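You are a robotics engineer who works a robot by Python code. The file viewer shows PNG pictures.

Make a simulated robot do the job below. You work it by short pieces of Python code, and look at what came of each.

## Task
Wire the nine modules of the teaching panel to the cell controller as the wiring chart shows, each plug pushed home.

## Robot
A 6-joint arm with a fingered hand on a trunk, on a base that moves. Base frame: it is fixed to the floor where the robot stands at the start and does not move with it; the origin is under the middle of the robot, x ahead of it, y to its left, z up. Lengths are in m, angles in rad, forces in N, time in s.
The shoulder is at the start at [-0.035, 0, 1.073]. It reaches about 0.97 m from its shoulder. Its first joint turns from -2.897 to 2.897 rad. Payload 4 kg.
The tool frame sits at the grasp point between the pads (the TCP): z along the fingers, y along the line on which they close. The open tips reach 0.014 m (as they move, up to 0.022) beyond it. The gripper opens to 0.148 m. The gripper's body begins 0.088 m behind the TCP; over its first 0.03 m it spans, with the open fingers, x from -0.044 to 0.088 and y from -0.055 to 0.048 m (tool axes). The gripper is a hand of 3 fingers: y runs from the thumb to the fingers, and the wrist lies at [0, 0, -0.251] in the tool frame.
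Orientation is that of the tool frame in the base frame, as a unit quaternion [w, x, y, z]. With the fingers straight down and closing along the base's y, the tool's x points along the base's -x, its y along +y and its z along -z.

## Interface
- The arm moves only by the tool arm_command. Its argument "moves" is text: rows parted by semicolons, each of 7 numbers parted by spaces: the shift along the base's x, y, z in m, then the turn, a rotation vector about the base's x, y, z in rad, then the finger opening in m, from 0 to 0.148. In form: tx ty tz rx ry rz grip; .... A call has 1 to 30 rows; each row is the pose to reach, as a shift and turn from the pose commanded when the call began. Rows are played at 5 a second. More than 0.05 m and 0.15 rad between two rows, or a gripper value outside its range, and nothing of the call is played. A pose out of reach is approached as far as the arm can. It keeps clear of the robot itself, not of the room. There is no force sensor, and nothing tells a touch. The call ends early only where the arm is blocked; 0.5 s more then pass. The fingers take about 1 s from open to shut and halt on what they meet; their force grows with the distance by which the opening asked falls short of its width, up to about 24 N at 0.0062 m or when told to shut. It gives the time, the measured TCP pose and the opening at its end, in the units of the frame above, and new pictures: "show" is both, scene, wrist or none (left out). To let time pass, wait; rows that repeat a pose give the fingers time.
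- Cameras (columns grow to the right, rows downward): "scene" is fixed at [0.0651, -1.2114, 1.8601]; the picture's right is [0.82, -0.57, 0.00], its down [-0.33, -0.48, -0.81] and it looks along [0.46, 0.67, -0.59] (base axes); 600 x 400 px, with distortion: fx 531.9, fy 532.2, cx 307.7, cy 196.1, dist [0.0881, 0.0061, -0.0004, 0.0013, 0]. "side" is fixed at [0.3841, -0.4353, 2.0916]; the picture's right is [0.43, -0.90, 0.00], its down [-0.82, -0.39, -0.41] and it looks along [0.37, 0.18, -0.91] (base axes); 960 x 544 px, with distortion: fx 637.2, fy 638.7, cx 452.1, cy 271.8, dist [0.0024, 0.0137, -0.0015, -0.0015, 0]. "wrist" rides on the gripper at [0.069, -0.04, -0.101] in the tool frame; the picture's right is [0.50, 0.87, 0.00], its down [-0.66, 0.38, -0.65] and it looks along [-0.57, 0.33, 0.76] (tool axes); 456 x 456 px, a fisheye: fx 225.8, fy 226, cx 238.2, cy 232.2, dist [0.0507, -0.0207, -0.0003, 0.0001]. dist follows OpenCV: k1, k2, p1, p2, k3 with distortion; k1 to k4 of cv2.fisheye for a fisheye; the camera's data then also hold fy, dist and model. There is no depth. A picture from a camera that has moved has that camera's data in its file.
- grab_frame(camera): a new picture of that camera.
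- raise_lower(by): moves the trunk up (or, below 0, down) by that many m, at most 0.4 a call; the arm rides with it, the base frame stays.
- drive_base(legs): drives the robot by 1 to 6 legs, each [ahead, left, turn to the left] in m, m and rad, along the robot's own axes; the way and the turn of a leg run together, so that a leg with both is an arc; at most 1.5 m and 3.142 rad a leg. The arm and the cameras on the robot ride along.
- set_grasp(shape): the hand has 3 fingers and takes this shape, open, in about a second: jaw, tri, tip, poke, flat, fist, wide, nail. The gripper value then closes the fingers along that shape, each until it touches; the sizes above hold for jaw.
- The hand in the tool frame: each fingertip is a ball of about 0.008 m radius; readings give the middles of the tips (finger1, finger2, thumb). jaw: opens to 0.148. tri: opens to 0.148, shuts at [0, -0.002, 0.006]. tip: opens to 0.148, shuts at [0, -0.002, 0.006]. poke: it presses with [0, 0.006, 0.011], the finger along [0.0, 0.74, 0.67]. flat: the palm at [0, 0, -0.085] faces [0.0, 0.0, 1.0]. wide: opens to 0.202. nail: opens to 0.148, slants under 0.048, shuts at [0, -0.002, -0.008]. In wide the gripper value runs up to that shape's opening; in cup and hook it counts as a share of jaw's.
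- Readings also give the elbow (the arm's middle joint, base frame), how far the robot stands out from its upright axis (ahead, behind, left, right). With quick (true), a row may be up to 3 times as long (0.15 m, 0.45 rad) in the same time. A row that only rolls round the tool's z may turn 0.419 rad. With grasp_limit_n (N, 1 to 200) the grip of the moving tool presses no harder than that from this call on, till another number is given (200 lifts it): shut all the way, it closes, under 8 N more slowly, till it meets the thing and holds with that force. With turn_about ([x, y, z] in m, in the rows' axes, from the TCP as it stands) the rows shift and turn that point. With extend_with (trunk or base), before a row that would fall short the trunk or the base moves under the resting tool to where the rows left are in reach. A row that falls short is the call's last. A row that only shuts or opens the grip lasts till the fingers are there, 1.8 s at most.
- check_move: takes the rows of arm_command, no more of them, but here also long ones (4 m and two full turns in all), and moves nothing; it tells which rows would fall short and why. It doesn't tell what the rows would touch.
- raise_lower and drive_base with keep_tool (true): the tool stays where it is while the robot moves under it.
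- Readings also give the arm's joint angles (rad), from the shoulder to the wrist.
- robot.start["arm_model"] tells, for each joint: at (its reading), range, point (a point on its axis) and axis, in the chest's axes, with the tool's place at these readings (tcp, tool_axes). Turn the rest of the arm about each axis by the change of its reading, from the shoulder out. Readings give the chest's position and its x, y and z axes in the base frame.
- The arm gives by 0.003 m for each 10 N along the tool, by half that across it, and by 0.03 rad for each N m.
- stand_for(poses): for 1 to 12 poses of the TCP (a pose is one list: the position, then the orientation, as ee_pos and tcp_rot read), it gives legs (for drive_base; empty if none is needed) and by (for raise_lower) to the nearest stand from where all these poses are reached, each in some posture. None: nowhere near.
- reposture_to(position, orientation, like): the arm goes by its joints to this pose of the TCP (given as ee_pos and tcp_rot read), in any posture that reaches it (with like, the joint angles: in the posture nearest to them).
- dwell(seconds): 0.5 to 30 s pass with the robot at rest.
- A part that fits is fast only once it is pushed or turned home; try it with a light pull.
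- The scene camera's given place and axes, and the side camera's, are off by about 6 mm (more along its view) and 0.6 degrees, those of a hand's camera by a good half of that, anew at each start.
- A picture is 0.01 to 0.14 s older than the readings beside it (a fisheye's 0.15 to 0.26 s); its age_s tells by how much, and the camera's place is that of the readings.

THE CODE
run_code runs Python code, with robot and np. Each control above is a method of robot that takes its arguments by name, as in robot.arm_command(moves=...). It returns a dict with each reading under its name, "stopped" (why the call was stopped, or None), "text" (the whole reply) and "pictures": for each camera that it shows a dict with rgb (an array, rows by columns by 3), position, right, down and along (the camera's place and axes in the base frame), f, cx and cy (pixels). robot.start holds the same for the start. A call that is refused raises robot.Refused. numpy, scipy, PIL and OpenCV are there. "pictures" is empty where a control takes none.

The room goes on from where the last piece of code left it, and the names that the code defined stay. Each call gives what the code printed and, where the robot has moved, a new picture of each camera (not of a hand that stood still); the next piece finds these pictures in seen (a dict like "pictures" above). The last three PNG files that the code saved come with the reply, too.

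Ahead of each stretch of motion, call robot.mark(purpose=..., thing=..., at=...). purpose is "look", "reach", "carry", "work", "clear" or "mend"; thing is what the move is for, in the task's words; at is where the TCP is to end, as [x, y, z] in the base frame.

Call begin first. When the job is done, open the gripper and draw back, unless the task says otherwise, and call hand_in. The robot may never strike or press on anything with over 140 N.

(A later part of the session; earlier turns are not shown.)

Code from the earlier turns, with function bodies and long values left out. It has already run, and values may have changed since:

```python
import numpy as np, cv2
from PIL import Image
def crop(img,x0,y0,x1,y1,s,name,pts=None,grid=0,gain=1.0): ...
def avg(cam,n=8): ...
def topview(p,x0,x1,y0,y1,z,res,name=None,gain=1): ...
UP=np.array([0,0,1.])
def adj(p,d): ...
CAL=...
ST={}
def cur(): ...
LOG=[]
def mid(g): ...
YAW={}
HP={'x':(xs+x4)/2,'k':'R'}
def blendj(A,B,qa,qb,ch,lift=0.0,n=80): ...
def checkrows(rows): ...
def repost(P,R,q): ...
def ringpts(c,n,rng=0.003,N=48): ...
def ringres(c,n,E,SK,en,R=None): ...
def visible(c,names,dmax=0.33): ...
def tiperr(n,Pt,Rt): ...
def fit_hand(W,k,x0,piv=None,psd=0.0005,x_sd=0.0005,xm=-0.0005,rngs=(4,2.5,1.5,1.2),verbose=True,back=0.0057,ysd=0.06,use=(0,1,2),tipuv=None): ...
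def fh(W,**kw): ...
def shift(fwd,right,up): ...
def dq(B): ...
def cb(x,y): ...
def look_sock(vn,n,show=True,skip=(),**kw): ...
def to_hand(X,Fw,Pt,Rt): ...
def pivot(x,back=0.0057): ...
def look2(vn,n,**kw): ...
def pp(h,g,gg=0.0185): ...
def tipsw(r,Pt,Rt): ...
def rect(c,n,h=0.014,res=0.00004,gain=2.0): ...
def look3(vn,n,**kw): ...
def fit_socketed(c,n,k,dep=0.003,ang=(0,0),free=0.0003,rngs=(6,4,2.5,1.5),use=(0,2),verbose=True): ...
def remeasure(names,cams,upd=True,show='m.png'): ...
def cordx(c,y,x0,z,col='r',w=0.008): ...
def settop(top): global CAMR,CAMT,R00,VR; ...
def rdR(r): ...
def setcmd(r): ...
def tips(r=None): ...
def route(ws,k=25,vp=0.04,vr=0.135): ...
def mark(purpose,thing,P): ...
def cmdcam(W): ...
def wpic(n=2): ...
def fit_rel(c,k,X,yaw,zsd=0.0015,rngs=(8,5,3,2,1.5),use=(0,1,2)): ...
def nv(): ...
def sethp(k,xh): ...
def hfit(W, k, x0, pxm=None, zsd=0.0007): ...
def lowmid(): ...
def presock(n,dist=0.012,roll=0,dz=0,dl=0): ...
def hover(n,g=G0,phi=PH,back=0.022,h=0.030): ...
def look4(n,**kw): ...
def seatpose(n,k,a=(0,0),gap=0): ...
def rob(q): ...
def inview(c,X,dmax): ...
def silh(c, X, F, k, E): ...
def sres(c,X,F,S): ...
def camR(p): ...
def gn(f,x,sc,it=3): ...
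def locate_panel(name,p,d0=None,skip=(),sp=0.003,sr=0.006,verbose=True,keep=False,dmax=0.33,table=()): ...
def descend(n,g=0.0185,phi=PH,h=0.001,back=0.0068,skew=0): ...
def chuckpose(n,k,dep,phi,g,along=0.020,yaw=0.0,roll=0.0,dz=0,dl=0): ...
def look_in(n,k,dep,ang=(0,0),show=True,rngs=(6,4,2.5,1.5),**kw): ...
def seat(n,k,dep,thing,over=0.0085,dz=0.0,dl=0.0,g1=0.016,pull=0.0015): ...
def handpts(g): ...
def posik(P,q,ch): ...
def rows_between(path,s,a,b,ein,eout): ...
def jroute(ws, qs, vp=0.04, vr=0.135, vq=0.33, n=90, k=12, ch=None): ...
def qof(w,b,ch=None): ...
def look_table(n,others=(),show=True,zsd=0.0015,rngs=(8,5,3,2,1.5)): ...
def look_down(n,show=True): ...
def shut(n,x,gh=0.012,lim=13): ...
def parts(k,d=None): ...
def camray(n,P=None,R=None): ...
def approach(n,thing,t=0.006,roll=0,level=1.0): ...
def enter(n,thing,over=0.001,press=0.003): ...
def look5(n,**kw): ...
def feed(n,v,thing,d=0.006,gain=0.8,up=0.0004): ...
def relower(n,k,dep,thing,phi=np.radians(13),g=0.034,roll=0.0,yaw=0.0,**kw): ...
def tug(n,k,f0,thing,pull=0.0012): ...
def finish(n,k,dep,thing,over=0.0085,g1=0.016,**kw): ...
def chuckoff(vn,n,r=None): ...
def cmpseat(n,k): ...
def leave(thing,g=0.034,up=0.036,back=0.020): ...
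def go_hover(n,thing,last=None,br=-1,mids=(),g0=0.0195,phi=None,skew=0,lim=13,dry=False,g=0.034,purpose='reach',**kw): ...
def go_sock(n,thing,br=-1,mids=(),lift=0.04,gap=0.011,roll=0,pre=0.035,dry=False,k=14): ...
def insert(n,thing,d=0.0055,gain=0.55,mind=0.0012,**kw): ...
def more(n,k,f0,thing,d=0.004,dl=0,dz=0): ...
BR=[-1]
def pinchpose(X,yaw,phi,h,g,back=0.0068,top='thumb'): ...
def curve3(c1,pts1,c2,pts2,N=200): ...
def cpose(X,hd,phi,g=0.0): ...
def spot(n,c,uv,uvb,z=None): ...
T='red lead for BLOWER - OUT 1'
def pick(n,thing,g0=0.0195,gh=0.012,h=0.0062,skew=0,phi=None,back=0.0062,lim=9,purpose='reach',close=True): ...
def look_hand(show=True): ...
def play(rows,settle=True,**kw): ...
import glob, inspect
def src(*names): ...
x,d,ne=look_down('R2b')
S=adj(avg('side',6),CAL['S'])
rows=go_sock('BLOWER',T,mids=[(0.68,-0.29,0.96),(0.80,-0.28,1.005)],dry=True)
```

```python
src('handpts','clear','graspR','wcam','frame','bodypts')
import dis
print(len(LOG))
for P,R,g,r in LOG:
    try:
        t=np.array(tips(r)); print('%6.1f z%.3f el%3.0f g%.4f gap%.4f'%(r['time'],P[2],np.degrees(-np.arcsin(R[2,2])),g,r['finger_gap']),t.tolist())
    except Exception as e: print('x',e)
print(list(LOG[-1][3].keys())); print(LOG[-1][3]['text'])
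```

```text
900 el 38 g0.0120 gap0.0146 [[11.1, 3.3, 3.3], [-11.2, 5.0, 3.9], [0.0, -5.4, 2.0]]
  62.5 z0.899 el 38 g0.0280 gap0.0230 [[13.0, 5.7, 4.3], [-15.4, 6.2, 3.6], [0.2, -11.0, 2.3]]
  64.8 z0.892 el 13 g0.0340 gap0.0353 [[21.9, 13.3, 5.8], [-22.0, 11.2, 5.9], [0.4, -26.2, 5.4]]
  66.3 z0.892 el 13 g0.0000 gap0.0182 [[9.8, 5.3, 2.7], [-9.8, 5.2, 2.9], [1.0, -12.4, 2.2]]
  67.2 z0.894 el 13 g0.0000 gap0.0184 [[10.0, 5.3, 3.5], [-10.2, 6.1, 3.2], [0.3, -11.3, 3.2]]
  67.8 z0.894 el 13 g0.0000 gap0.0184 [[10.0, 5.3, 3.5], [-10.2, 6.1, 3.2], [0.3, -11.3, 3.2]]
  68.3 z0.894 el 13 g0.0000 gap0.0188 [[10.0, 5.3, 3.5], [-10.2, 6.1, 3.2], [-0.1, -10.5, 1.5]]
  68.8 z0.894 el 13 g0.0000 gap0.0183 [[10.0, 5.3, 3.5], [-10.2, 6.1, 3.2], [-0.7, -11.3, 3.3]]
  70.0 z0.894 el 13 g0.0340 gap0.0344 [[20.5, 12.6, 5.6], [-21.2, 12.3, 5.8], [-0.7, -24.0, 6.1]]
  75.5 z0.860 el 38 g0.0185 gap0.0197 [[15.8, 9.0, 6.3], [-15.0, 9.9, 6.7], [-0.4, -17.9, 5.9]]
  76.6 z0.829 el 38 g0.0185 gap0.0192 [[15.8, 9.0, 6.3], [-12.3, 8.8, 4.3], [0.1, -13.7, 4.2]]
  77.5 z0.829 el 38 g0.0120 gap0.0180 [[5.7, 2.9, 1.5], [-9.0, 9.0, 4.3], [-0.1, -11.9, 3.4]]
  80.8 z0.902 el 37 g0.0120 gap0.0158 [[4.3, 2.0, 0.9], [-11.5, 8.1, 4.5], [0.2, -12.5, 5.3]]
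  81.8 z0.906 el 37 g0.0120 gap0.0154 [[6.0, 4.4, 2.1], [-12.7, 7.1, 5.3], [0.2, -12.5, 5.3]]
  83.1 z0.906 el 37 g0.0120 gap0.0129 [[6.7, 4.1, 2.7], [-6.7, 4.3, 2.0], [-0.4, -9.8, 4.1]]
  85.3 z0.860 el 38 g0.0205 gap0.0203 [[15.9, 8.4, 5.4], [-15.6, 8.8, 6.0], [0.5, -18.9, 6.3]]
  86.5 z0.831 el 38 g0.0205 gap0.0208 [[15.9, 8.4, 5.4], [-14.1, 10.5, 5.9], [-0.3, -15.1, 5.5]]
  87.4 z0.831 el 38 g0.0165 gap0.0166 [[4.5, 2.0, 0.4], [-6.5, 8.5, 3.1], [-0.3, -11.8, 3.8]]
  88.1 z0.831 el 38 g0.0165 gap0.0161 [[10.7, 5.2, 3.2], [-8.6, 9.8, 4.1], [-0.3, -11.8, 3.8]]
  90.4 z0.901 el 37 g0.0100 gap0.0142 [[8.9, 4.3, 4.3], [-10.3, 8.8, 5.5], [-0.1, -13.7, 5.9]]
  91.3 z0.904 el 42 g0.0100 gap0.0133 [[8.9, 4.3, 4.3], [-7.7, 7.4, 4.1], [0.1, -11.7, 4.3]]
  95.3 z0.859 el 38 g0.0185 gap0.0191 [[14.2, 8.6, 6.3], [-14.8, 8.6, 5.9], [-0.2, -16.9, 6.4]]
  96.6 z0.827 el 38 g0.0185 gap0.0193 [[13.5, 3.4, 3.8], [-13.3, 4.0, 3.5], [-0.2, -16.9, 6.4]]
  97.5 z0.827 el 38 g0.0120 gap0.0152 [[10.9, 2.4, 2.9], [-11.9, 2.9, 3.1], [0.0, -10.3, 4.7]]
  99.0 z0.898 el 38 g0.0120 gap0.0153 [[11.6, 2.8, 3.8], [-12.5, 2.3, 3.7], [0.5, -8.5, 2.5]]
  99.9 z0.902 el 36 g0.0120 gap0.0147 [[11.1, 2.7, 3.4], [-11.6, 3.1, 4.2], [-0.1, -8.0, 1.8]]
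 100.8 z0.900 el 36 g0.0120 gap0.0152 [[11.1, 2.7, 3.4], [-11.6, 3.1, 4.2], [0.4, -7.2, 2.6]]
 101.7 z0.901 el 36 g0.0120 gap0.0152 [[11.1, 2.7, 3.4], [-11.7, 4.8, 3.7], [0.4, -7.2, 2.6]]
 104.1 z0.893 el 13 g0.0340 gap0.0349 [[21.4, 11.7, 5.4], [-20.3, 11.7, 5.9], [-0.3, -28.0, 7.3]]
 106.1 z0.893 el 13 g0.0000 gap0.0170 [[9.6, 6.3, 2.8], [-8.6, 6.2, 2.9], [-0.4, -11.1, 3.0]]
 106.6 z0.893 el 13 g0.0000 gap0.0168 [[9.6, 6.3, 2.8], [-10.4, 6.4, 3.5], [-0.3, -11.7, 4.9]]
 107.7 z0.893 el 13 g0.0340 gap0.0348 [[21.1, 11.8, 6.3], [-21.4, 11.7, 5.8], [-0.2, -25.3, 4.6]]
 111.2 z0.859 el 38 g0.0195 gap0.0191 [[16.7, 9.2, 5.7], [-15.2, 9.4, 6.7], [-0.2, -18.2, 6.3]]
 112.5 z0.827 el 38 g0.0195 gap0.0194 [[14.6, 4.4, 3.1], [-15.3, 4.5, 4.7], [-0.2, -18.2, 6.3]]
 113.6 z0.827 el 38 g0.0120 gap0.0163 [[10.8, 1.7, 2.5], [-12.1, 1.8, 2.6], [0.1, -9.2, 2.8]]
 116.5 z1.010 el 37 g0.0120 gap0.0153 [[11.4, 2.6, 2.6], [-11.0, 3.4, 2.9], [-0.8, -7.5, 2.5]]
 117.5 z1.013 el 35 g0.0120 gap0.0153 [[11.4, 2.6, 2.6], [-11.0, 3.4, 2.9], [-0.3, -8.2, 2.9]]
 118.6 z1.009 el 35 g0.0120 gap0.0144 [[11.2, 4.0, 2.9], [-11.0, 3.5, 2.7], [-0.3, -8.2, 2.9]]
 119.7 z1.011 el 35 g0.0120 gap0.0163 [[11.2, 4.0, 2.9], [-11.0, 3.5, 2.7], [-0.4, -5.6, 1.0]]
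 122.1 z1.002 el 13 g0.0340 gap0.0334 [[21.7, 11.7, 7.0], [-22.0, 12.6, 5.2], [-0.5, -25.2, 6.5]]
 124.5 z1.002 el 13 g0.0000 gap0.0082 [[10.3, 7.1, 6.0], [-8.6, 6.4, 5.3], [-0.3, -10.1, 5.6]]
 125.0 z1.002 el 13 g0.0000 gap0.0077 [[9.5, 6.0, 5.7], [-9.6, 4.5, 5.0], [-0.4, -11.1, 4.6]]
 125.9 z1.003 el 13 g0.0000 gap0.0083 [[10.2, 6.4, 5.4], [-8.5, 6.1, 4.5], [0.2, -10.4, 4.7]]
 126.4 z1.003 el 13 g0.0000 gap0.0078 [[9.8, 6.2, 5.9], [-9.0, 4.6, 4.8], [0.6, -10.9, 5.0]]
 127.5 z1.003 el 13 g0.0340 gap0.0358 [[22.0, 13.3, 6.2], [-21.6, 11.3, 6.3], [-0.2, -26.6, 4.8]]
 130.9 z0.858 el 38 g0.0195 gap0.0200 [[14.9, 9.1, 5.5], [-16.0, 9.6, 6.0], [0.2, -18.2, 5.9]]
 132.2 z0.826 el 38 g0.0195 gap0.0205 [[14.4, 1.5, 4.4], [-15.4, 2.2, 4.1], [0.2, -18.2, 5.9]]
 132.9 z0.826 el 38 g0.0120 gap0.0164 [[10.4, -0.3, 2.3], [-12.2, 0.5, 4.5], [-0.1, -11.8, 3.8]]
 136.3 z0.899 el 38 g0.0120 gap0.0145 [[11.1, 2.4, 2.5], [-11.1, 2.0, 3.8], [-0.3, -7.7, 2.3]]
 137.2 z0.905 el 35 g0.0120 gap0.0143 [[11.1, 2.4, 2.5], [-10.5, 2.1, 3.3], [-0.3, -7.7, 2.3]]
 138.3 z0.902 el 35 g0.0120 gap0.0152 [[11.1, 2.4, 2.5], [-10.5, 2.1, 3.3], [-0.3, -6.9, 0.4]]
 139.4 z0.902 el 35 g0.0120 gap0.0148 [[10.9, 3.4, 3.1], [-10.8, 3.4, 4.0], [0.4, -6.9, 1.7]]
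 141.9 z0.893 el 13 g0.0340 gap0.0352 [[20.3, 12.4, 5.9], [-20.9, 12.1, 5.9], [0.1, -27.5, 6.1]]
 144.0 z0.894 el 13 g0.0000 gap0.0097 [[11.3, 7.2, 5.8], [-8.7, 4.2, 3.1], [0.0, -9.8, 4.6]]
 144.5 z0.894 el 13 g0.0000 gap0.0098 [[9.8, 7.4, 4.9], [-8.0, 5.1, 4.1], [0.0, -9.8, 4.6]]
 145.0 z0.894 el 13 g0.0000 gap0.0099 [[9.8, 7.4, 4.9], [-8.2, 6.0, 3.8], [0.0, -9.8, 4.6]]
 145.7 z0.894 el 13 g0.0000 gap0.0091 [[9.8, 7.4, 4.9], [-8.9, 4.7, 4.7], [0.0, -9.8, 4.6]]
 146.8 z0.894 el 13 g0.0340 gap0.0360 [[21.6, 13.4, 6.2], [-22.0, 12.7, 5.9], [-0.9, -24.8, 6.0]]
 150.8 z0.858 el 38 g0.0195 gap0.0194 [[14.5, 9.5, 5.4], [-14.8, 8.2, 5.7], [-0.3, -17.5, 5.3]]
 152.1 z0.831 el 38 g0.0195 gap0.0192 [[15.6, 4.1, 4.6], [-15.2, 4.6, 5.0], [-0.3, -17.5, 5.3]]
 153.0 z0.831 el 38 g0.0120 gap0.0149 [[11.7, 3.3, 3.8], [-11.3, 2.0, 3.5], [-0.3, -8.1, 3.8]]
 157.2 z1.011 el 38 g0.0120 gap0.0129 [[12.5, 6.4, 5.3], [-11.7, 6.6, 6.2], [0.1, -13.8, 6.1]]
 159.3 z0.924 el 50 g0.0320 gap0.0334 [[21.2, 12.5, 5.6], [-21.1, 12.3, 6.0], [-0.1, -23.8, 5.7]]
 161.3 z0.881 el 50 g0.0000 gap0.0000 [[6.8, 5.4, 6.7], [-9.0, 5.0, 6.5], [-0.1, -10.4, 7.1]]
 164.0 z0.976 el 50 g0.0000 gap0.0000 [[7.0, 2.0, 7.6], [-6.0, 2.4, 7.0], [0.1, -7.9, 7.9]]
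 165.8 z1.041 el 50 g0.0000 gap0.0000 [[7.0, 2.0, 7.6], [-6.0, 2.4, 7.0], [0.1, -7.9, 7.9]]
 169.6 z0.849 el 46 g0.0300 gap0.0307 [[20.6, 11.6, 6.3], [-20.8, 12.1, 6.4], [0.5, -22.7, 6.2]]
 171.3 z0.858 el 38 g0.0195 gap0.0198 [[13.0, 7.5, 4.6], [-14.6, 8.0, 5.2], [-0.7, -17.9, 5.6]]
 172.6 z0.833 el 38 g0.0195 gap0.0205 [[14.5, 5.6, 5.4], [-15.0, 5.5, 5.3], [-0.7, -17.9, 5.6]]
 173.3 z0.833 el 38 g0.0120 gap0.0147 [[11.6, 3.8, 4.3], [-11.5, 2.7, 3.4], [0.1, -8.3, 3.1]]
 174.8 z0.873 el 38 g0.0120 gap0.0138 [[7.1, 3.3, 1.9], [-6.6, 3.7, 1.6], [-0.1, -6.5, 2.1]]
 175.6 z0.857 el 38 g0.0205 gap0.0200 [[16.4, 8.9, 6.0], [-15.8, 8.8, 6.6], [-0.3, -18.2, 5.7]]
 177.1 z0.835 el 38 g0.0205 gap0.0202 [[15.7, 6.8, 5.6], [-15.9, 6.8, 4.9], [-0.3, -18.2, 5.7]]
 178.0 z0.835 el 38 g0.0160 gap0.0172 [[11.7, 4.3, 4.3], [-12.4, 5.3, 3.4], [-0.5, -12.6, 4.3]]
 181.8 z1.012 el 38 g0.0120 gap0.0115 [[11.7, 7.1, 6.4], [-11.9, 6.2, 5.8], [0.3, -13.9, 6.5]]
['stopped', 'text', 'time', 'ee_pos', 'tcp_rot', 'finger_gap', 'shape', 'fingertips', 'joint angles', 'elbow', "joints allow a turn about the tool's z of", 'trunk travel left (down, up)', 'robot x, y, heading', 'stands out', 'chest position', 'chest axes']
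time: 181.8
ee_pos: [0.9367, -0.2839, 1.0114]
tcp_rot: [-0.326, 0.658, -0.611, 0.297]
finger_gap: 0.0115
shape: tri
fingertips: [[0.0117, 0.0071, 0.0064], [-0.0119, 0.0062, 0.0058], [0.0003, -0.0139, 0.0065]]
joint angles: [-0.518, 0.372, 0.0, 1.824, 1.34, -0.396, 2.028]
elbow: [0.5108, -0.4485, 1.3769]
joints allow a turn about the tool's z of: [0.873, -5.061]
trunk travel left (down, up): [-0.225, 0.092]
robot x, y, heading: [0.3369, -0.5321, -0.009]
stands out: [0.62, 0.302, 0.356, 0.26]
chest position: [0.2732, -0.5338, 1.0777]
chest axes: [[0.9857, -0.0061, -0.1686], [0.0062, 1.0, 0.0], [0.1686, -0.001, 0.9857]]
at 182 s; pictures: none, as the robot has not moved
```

```python
src('handpts','clear','graspR')
for P,R,g,r in LOG:
    if r['time']<62:
        t=np.array(tips(r)); print('%6.1f z%.3f el%3.0f g%.4f gap%.4f'%(r['time'],P[2],np.degrees(-np.arcsin(R[2,2])),g,r['finger_gap']),t.tolist(),r['shape'])
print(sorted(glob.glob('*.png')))
```

```text
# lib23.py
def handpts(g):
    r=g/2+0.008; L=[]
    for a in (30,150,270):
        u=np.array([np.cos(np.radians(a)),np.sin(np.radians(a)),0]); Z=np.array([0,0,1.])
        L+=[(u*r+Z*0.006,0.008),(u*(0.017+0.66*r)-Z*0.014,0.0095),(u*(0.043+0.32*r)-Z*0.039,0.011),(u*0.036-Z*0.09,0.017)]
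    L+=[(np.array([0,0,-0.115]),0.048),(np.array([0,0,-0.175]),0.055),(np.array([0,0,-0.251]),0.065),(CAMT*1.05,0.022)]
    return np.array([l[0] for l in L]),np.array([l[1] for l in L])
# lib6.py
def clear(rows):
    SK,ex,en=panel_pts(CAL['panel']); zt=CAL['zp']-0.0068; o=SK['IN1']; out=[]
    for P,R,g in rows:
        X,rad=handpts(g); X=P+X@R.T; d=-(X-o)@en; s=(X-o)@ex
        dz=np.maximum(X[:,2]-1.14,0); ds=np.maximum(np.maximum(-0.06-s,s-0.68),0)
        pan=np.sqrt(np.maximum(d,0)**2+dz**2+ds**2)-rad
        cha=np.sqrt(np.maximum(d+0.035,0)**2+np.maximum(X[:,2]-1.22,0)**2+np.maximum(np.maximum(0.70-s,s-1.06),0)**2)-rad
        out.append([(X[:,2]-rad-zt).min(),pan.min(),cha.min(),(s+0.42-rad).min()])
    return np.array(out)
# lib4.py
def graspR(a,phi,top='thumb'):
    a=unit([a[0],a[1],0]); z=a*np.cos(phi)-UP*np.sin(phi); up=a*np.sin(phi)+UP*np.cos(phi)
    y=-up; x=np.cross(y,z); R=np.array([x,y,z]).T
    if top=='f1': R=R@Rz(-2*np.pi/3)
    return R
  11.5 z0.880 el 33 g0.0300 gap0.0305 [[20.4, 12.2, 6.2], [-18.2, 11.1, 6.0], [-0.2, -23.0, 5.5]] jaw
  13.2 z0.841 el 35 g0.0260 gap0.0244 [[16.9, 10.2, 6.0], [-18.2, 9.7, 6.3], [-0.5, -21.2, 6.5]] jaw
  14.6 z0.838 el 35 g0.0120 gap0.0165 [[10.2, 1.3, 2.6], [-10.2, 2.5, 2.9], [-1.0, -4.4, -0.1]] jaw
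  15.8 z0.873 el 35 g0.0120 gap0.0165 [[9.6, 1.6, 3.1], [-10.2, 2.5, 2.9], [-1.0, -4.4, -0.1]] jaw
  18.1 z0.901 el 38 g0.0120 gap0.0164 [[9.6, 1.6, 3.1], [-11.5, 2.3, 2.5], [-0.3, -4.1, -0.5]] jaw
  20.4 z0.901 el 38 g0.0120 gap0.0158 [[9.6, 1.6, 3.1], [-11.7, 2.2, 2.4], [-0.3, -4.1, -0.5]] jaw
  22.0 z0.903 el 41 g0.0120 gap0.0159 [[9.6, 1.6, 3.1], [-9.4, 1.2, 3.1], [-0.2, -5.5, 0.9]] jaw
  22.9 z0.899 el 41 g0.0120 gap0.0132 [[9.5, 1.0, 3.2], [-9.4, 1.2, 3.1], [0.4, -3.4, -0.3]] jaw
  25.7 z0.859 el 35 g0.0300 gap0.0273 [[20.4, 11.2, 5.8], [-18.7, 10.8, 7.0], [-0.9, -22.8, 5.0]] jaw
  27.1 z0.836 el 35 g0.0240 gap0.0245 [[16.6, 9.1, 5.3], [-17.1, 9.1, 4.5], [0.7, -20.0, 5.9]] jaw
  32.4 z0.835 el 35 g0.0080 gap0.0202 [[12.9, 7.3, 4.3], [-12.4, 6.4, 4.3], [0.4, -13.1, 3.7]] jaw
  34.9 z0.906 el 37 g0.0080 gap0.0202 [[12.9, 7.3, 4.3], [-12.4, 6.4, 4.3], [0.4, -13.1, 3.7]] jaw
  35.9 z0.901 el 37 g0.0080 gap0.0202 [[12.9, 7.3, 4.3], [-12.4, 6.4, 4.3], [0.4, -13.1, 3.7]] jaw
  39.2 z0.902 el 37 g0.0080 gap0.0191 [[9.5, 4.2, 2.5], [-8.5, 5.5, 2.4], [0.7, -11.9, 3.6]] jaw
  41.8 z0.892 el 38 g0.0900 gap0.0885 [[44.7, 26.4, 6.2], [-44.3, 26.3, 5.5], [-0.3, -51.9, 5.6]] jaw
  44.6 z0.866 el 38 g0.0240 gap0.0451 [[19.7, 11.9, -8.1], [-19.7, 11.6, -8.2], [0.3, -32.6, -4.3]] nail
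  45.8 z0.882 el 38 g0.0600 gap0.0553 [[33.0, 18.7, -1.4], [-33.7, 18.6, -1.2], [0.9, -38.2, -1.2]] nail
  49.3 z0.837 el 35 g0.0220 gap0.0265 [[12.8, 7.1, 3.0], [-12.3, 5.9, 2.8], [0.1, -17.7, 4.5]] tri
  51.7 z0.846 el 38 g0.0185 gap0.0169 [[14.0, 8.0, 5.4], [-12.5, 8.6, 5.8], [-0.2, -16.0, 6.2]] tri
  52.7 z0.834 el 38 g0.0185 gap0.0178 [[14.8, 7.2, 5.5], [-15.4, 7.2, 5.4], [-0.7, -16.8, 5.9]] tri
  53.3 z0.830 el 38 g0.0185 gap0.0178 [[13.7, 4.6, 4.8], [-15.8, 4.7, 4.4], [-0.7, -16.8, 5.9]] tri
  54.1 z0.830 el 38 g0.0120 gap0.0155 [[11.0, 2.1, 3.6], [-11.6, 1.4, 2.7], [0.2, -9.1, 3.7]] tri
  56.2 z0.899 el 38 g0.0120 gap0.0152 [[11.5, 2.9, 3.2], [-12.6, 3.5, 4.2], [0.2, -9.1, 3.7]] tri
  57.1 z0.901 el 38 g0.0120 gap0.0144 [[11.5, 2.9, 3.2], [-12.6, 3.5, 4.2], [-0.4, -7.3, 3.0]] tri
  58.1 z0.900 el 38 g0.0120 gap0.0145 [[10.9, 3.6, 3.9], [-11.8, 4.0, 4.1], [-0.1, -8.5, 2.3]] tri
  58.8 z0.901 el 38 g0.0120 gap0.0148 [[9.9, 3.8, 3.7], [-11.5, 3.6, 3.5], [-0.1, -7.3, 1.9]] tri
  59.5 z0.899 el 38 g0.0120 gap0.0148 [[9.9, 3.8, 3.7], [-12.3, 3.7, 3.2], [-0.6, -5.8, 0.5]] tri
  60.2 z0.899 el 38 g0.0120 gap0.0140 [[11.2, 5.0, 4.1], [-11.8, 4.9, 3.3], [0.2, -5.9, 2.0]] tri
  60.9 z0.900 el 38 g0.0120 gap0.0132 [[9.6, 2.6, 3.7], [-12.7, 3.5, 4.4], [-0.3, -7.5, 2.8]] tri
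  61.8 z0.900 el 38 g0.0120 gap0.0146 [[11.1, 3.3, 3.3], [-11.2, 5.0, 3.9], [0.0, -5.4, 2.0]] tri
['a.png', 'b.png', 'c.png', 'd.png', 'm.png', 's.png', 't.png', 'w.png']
at 182 s; pictures: none, as the robot has not moved
```

```python
import dis,io,contextlib
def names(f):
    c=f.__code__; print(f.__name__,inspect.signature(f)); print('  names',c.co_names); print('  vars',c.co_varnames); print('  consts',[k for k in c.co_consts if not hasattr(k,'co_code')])
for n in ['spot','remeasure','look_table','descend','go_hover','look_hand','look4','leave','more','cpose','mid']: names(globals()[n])
S=adj(avg('side',6),CAL['S']); C=adj(avg('scene',6),CAL['C'])
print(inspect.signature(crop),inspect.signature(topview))
print(CAL['R2b'],YAW['R2b'])
```

```text
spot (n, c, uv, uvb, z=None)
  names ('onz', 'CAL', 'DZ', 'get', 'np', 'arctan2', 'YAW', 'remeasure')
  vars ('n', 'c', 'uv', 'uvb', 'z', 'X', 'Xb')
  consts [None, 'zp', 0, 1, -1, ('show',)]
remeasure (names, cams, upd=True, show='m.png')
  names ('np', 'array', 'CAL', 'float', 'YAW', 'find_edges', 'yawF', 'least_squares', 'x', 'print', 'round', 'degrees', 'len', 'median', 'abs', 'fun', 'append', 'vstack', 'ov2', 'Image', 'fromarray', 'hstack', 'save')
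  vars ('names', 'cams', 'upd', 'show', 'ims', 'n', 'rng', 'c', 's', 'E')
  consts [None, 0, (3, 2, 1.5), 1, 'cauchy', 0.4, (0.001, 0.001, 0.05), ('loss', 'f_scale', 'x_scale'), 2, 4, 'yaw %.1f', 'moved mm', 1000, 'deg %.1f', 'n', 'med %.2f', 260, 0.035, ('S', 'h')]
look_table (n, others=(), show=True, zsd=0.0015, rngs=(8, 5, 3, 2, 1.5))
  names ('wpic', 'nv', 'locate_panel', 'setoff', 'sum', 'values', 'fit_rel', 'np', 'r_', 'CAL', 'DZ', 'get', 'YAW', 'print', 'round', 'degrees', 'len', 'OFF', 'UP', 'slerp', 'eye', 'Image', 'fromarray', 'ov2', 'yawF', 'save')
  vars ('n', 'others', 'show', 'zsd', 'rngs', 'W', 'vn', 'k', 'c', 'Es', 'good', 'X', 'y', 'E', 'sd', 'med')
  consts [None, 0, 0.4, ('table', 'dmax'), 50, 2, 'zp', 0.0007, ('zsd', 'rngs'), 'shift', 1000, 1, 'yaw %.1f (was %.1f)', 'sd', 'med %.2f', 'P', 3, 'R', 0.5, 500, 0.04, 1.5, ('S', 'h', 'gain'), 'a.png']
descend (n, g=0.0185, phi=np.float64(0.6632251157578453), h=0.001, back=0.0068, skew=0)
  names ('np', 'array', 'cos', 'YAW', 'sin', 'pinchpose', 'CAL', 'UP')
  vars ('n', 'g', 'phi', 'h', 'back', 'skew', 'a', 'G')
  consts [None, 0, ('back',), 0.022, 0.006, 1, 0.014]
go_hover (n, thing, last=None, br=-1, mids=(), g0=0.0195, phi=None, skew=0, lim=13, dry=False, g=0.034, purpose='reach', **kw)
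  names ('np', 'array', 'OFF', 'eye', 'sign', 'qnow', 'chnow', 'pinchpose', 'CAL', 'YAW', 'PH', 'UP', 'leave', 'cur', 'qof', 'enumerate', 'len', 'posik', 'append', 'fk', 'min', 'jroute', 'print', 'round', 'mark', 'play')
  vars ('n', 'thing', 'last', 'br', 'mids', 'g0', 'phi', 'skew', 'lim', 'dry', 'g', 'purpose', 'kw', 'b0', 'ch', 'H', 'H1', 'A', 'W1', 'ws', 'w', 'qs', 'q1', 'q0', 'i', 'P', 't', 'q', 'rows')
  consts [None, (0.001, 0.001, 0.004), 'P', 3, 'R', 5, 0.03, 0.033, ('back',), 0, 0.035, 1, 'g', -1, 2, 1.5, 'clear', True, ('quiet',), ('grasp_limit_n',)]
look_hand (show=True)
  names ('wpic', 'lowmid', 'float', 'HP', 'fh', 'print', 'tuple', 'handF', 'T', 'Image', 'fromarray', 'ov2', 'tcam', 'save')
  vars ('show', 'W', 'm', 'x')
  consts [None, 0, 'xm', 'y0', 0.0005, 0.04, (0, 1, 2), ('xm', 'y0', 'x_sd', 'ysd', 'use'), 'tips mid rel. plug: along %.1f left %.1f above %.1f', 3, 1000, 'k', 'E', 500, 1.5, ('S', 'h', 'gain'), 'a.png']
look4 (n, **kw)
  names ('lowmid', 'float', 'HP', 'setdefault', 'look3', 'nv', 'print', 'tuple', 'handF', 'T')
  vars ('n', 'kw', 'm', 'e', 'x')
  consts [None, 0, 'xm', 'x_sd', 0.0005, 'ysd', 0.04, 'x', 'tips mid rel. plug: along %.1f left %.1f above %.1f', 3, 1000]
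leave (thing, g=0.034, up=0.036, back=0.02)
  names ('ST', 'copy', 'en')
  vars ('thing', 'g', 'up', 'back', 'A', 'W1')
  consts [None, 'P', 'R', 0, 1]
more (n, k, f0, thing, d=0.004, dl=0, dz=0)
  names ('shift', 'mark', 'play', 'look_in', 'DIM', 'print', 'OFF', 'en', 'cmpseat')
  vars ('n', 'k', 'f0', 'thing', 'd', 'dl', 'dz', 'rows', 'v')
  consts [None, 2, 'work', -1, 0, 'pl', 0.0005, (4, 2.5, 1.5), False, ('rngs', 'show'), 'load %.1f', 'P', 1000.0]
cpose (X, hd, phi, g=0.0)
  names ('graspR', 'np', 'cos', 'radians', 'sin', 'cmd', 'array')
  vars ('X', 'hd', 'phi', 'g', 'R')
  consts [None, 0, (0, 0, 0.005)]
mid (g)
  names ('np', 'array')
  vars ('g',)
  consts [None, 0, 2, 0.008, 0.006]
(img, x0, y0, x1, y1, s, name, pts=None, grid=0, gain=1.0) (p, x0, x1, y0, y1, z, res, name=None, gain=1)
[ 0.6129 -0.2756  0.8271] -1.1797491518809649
at 182 s; pictures: none, as the robot has not moved
```

```python
crop(S['rgb'],420,350,500,410,10,'c.png',grid=10)
spot('R2b',S,(459.5,379),(445,380))
remeasure(['R2b'],[S,C])
topview(S,0.5,1.0,-0.65,0.05,0.825,0.001,'t.png')
```

```text
R2b [ 0.6824 -0.3093  0.8271] yaw -58.2 moved mm [-0.3  1.2] deg 2.2 n [53] med 0.07
R2b [ 0.6824 -0.3094  0.8271] yaw -58.0 moved mm [-0.  -0.1] deg 0.2 n [53, 42] med 0.10
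at 182 s; pictures: c.png, m.png, t.png
```

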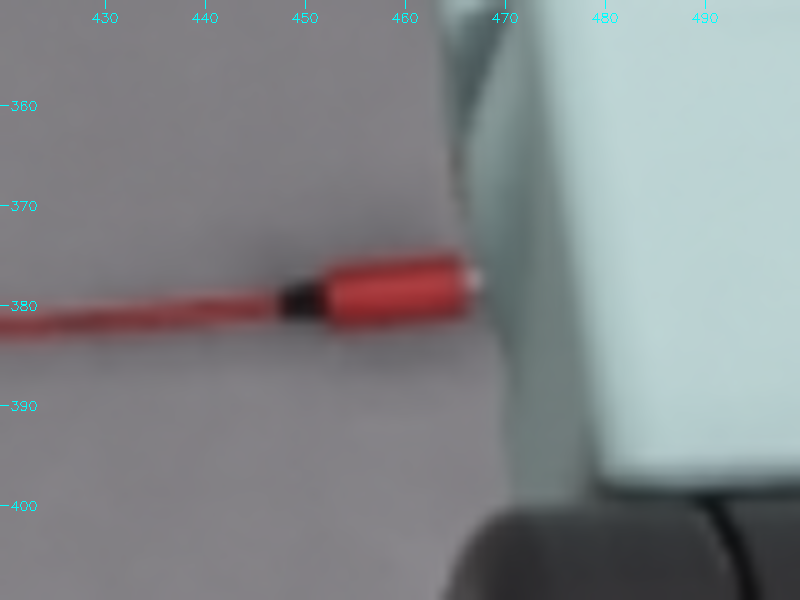

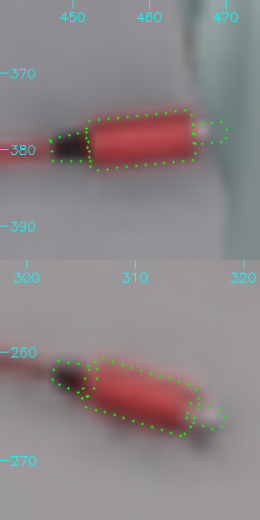

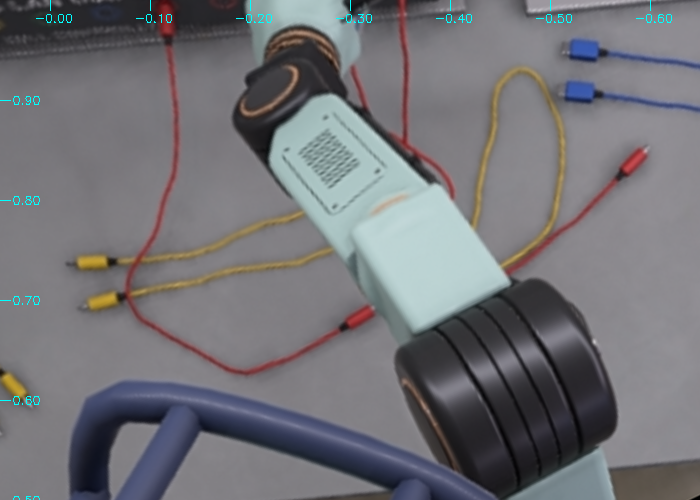

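```python
dis.dis(go_hover)
```

```text
CALL                     0
                BUILD_LIST               1
                STORE_FAST              19 (ws)

  11    L3:     LOAD_FAST               19 (ws)
                GET_ITER
                LOAD_FAST_AND_CLEAR     20 (w)
                SWAP                     2
        L4:     BUILD_LIST               0
                SWAP                     2
                GET_ITER
        L5:     FOR_ITER                15 (to L6)
                STORE_FAST              20 (w)
                LOAD_GLOBAL             29 (qof + NULL)
                LOAD_FAST               20 (w)
                LOAD_FAST               13 (b0)
                CALL                     2
                LIST_APPEND              2
                JUMP_BACKWARD           17 (to L5)
        L6:     END_FOR
                POP_TOP
        L7:     STORE_FAST              21 (qs)
                STORE_FAST              20 (w)
                LOAD_GLOBAL             29 (qof + NULL)
                LOAD_FAST               16 (H1)
                LOAD_FAST                3 (br)
                CALL                     2
                STORE_FAST              22 (q1)
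                LOAD_FAST               21 (qs)
                LOAD_CONST              13 (-1)
                BINARY_SUBSCR
                STORE_FAST              23 (q0)

  12            LOAD_GLOBAL             31 (enumerate + NULL)
                LOAD_FAST                4 (mids)
                CALL                     1
                GET_ITER
        L8:     FOR_ITER               170 (to L9)
                UNPACK_SEQUENCE          2
                STORE_FAST              24 (i)
                STORE_FAST              25 (P)

  13            LOAD_FAST               24 (i)
                LOAD_CONST              11 (1)
                BINARY_OP                0 (+)
                LOAD_GLOBAL             33 (len + NULL)
                LOAD_FAST                4 (mids)
                CALL                     1
                LOAD_CONST              11 (1)
                BINARY_OP                0 (+)
                BINARY_OP               11 (/)
                STORE_FAST              26 (t)
                LOAD_GLOBAL             35 (posik + NULL)
                LOAD_GLOBAL              0 (np)
                LOAD_ATTR                3 (array + NULL|self)
                LOAD_FAST               25 (P)
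                CALL                     1
                LOAD_FAST               23 (q0)
                LOAD_FAST               22 (q1)
                LOAD_FAST               23 (q0)
                BINARY_OP               10 (-)
                LOAD_FAST               26 (t)
                BINARY_OP                5 (*)
                BINARY_OP                0 (+)
                LOAD_FAST               14 (ch)
                CALL                     3
                STORE_FAST              27 (q)
                LOAD_FAST               19 (ws)
                LOAD_ATTR               37 (append + NULL|self)
                LOAD_GLOBAL              0 (np)
                LOAD_ATTR                3 (array + NULL|self)
                LOAD_FAST               25 (P)
                CALL                     1
                LOAD_GLOBAL             39 (fk + NULL)
                LOAD_FAST               27 (q)
                LOAD_FAST               14 (ch)
                CALL                     2
                LOAD_CONST              11 (1)
                BINARY_SUBSCR
                LOAD_FAST               19 (ws)
                LOAD_CONST               9 (0)
                BINARY_SUBSCR
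                LOAD_CONST              14 (2)
                BINARY_SUBSCR
                LOAD_FAST                5 (g0)
                LOAD_FAST               19 (ws)
                LOAD_CONST               9 (0)
                BINARY_SUBSCR
                LOAD_CONST              14 (2)
                BINARY_SUBSCR
                BINARY_OP               10 (-)
                LOAD_GLOBAL             41 (min + NULL)
                LOAD_CONST              11 (1)
                LOAD_FAST               26 (t)
                LOAD_CONST              15 (1.5)
                BINARY_OP                5 (*)
                CALL                     2
                BINARY_OP                5 (*)
                BINARY_OP                0 (+)
                BUILD_TUPLE              3
                CALL                     1
                POP_TOP
                LOAD_FAST               21 (qs)
                LOAD_ATTR               37 (append + NULL|self)
                LOAD_FAST               27 (q)
                CALL                     1
                POP_TOP
                JUMP_BACKWARD          172 (to L8)

  12    L9:     END_FOR
                POP_TOP

  14            LOAD_FAST               19 (ws)
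                LOAD_FAST               16 (H1)
                LOAD_FAST               15 (H)
                BUILD_LIST               2
                BINARY_OP               13 (+=)
                STORE_FAST              19 (ws)
                LOAD_FAST               21 (qs)
                LOAD_FAST               22 (q1)
                LOAD_GLOBAL             29 (qof + NULL)
                LOAD_FAST_LOAD_FAST    243 (H, br)
                CALL                     2
                BUILD_LIST               2
                BINARY_OP               13 (+=)
                STORE_FAST              21 (qs)
                LOAD_GLOBAL             43 (jroute + NULL)
                LOAD_FAST               19 (ws)
                LOAD_FAST               21 (qs)
                CALL                     2
                STORE_FAST              28 (rows)

  15            LOAD_FAST                9 (dry)
                TO_BOOL
                POP_JUMP_IF_FALSE       33 (to L10)
                LOAD_GLOBAL             45 (print + NULL)
                LOAD_GLOBAL              0 (np)
                LOAD_ATTR               47 (round + NULL|self)
                LOAD_FAST               21 (qs)
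                LOAD_CONST              14 (2)
                CALL                     2
                CALL                     1
                POP_TOP
                LOAD_FAST               28 (rows)
                RETURN_VALUE

  16   L10:     LOAD_FAST                2 (last)
                TO_BOOL
                POP_JUMP_IF_FALSE       27 (to L11)
                LOAD_GLOBAL             49 (mark + NULL)
                LOAD_CONST              16 ('clear')
                LOAD_FAST                2 (last)
                LOAD_FAST_CHECK         18 (W1)
                LOAD_CONST               9 (0)
                BINARY_SUBSCR
                CALL                     3
                POP_TOP
                LOAD_GLOBAL             51 (play + NULL)
                LOAD_FAST_CHECK         17 (A)
                BUILD_LIST               1
                LOAD_CONST              17 (True)
                LOAD_CONST              18 (('quiet',))
                CALL_KW                  2
                POP_TOP

  17   L11:     LOAD_GLOBAL             49 (mark + NULL)
                LOAD_FAST_LOAD_FAST    177 (purpose, thing)
                LOAD_FAST               15 (H)
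                LOAD_CONST               9 (0)
                BINARY_SUBSCR
                CALL                     3
                POP_TOP
                LOAD_GLOBAL             51 (play + NULL)
                LOAD_FAST               28 (rows)
                LOAD_FAST                8 (lim)
                LOAD_CONST              19 (('grasp_limit_n',))
                CALL_KW                  2
                POP_TOP
                RETURN_CONST             0 (None)

  --   L12:     SWAP                     2
                POP_TOP

  11            SWAP                     2
                STORE_FAST              20 (w)
                RERAISE                  0
ExceptionTable:
  L4 to L7 -> L12 [2]
at 182 s; pictures: none, as the robot has not moved
```

```python
BR[0]=-1
rows=go_hover('R2b',T,br=-1,mids=[(0.86,-0.29,1.005),(0.73,-0.29,0.93)],g0=0.0165,lim=7.5,dry=True)
for r_ in rows: print(np.round(r_[0],3),round(r_[2],4),end=' ')
go_hover('R2b',T,br=-1,mids=[(0.86,-0.29,1.005),(0.73,-0.29,0.93)],g0=0.0165,lim=7.5,purpose='mend')
robot.grab_frame(camera='wrist')
look_table('R2b')
```

```text
rows 13 clear [0.019 0.027 0.148 0.689] margin 0.24 min|q6| 0.39 end q [-1.02  0.73  0.    1.85  2.16 -1.27  2.76]
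[[-0.52  0.37  0.    1.82  1.35 -0.39  2.02]
 [-0.68  0.32  0.    1.93  1.63 -0.7   2.25]
 [-0.91  0.43  0.    2.04  1.91 -1.    2.48]
 [-1.03  0.65  0.    1.86  2.19 -1.31  2.71]
 [-1.02  0.73  0.    1.85  2.16 -1.27  2.76]]
[ 0.927 -0.286  1.011] 0.0123 [ 0.909 -0.287  1.009] 0.0128 [ 0.886 -0.288  1.007] 0.0135 [ 0.862 -0.29   1.004] 0.0142 [ 0.829 -0.29   0.987] 0.0148 [ 0.797 -0.29   0.969] 0.0153 [ 0.765 -0.29   0.95 ] 0.0159 [ 0.733 -0.29   0.932] 0.0164 [ 0.709 -0.288  0.918] 0.0165 [ 0.689 -0.285  0.906] 0.0165 [ 0.669 -0.283  0.893] 0.0165 [ 0.664 -0.283  0.869] 0.0165 [ 0.664 -0.283  0.857] 0.0165 rows 13 clear [0.019 0.027 0.148 0.689] margin 0.24 min|q6| 0.39 end q [-1.02  0.73  0.    1.85  2.16 -1.27  2.76]
t 184.7 err [0.8 3.4 1. ] [-2. -3. -5.] gap 0.0151 tips [[13.8, 7.8, 6.5], [-14.3, 8.1, 5.9], [-0.1, -16.2, 5.6]] q [-1.02, 0.73, 0.0, 1.84, 2.17, -1.28, 2.76]
W87 sd [2.2 1.9 2.1 5.  4.7 4.9] {'LAMPS': 48, 'BLOWER': 48} med 0.49
true-cmd mm [0.4 3.5 4.6] mrad [-2.4 -5.3 -5.4]
W87 R2b shift [ 0.1  0.  -0.4] yaw -57.4 (was -58.0) sd [ 0.6  0.4  0.6 11.1] med 0.14 78
at 185 s; pictures: scene, wrist, side, a.png
```

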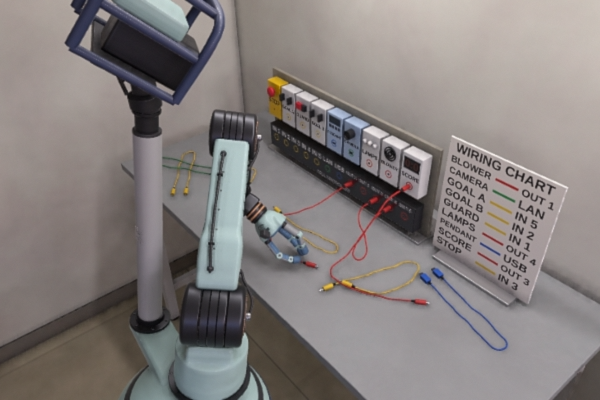

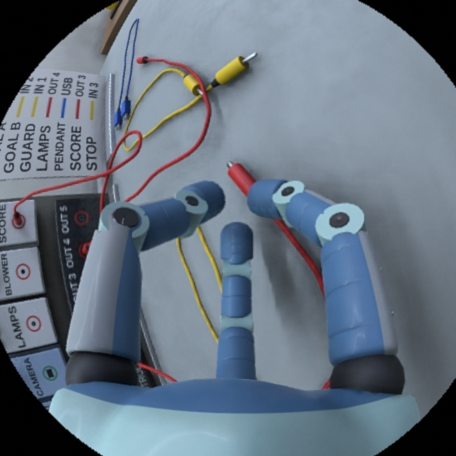

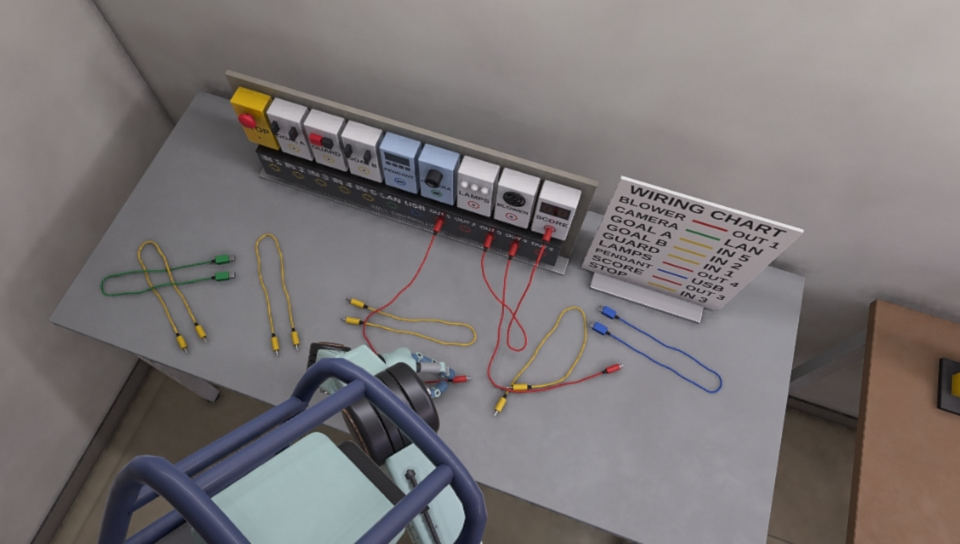

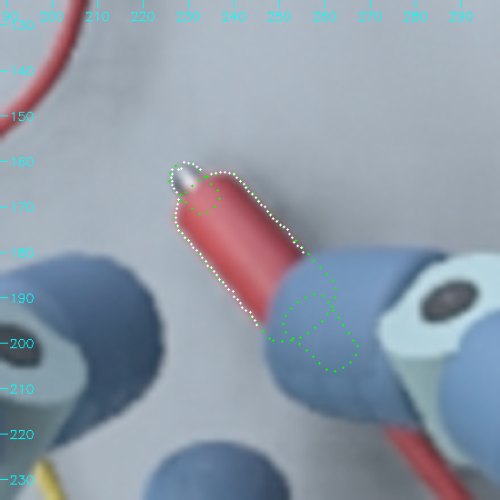

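```python
x=pick('R2b',T,g0=0.0165,h=0.003,lim=7.5,purpose='mend',close=False)
```

```text
t 186.2 err [2.  2.3 5.1] [-5. -8. -6.] gap 0.0166 tips [[13.5, 3.1, 4.0], [-14.0, 3.6, 4.2], [-0.1, -16.2, 5.6]] q [-0.96, 0.76, 0.0, 1.88, 2.09, -1.21, 2.8]
deflection 4.6
grip fit [-0.   2.5 10.8] [37.1 -1.8 -0.1] pivot [-0.2  5.9  6.2] n 95 med 0.19
tips mid rel. plug: along -5.8 left 0.0 above 3.3
at 186 s; pictures: scene, wrist, side, d.png
```

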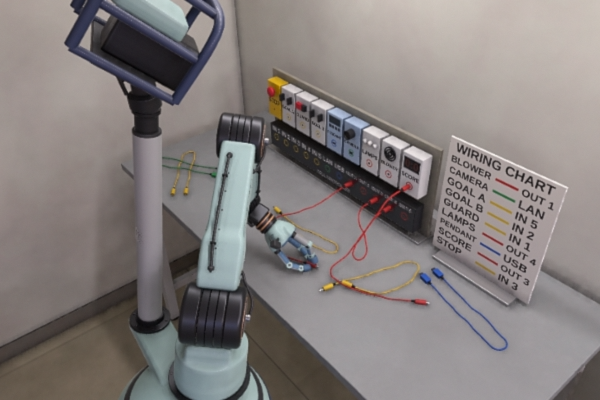

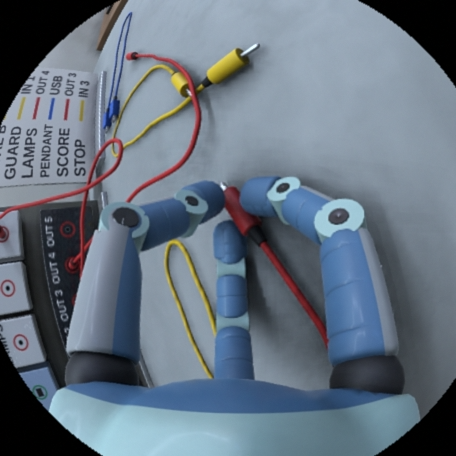

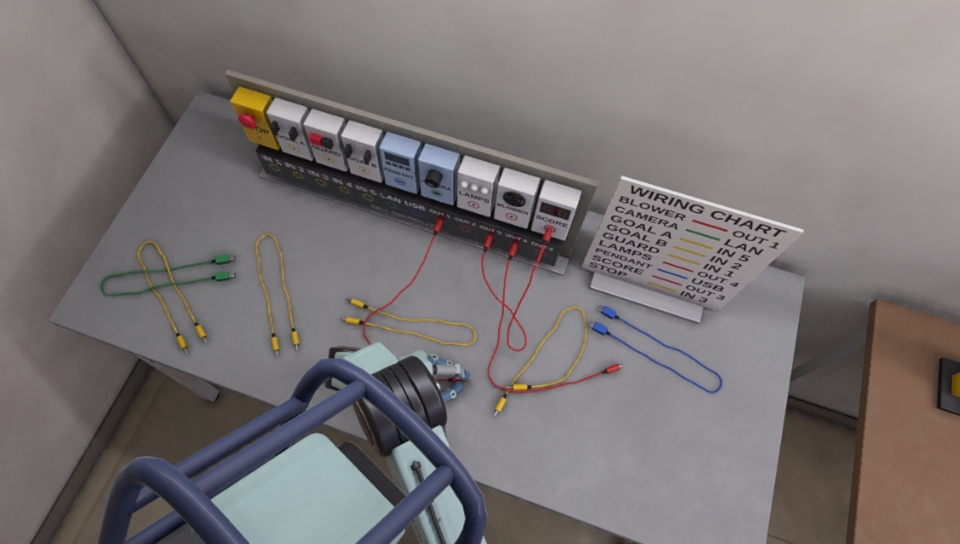

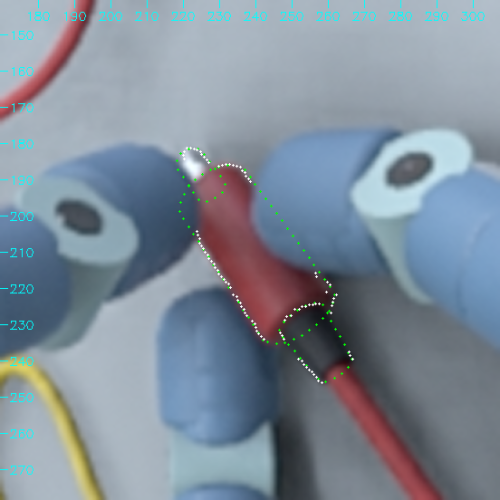

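```python
shut('R2b',x,gh=0.010,lim=7.5)
robot.grab_frame(camera='wrist')
x,d,ne=look_down('R2b')
```

```text
t 186.9 err [1.9 1.9 3.5] [-5. -5. -5.] gap 0.015 tips [[12.1, 1.9, 4.1], [-12.3, 1.9, 3.9], [0.6, -10.8, 3.9]] q [-0.96, 0.76, 0.0, 1.88, 2.09, -1.21, 2.8]
grip fit [0.  1.9 9.6] [37.7 -2.   0. ] pivot [-0.2  5.4  5.1] n 80 med 0.29
tips mid rel. plug: along -4.4 left -0.0 above 3.4
at 187 s; pictures: scene, wrist, side, d.png
```

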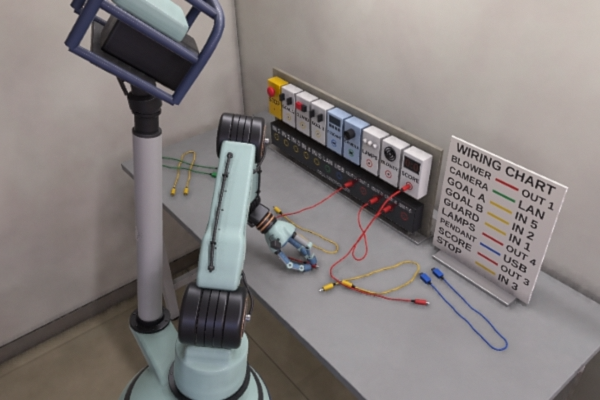

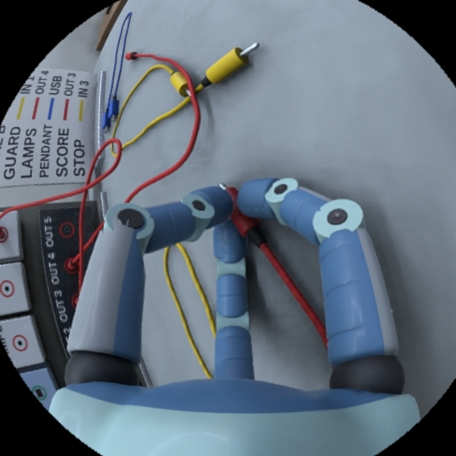

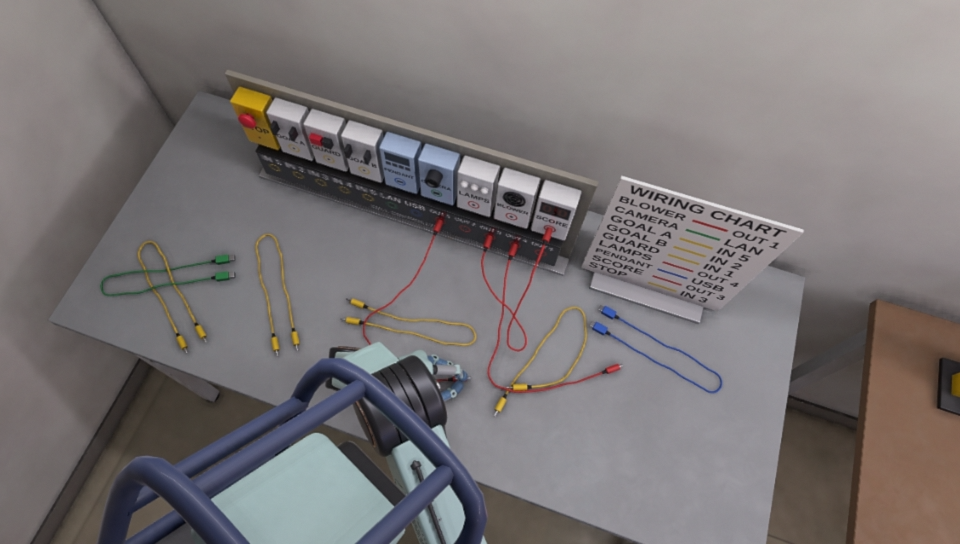

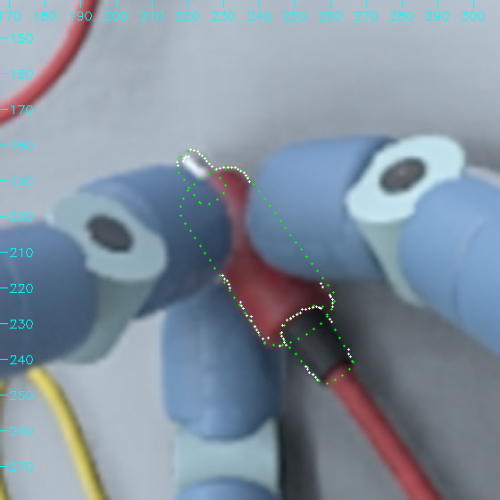

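```python
sethp('R',x)
A=cur(); rows=[(A[0]+UP*z+np.array([0.15,0,0])*z,A[1],A[2]) for z in (0.006,0.018,0.033,0.045)]
mark('carry',T,rows[-1][0]); play(rows); robot.grab_frame(camera='wrist'); look_hand()
```

```text
t 188.1 err [1.  1.9 4.1] [-5. -5. -5.] gap 0.0132 tips [[12.4, 3.1, 3.3], [-12.0, 2.6, 4.1], [0.5, -8.6, 3.3]] q [-0.96, 0.66, 0.0, 1.9, 2.12, -1.25, 2.72]
centre [-0.1  3.2 10.6] pitch/yaw/roll [36.2 -2.   0. ] sd [0.3 0.2 0.5 0.9 0.6 0.1] pinch [-0.3  6.5  6. ] tip [  0.7 -10.4  29.2] n [37, 12, 47] med 0.17
tips mid rel. plug: along -5.4 left -0.5 above 4.3
at 188 s; pictures: scene, wrist, side, a.png
```

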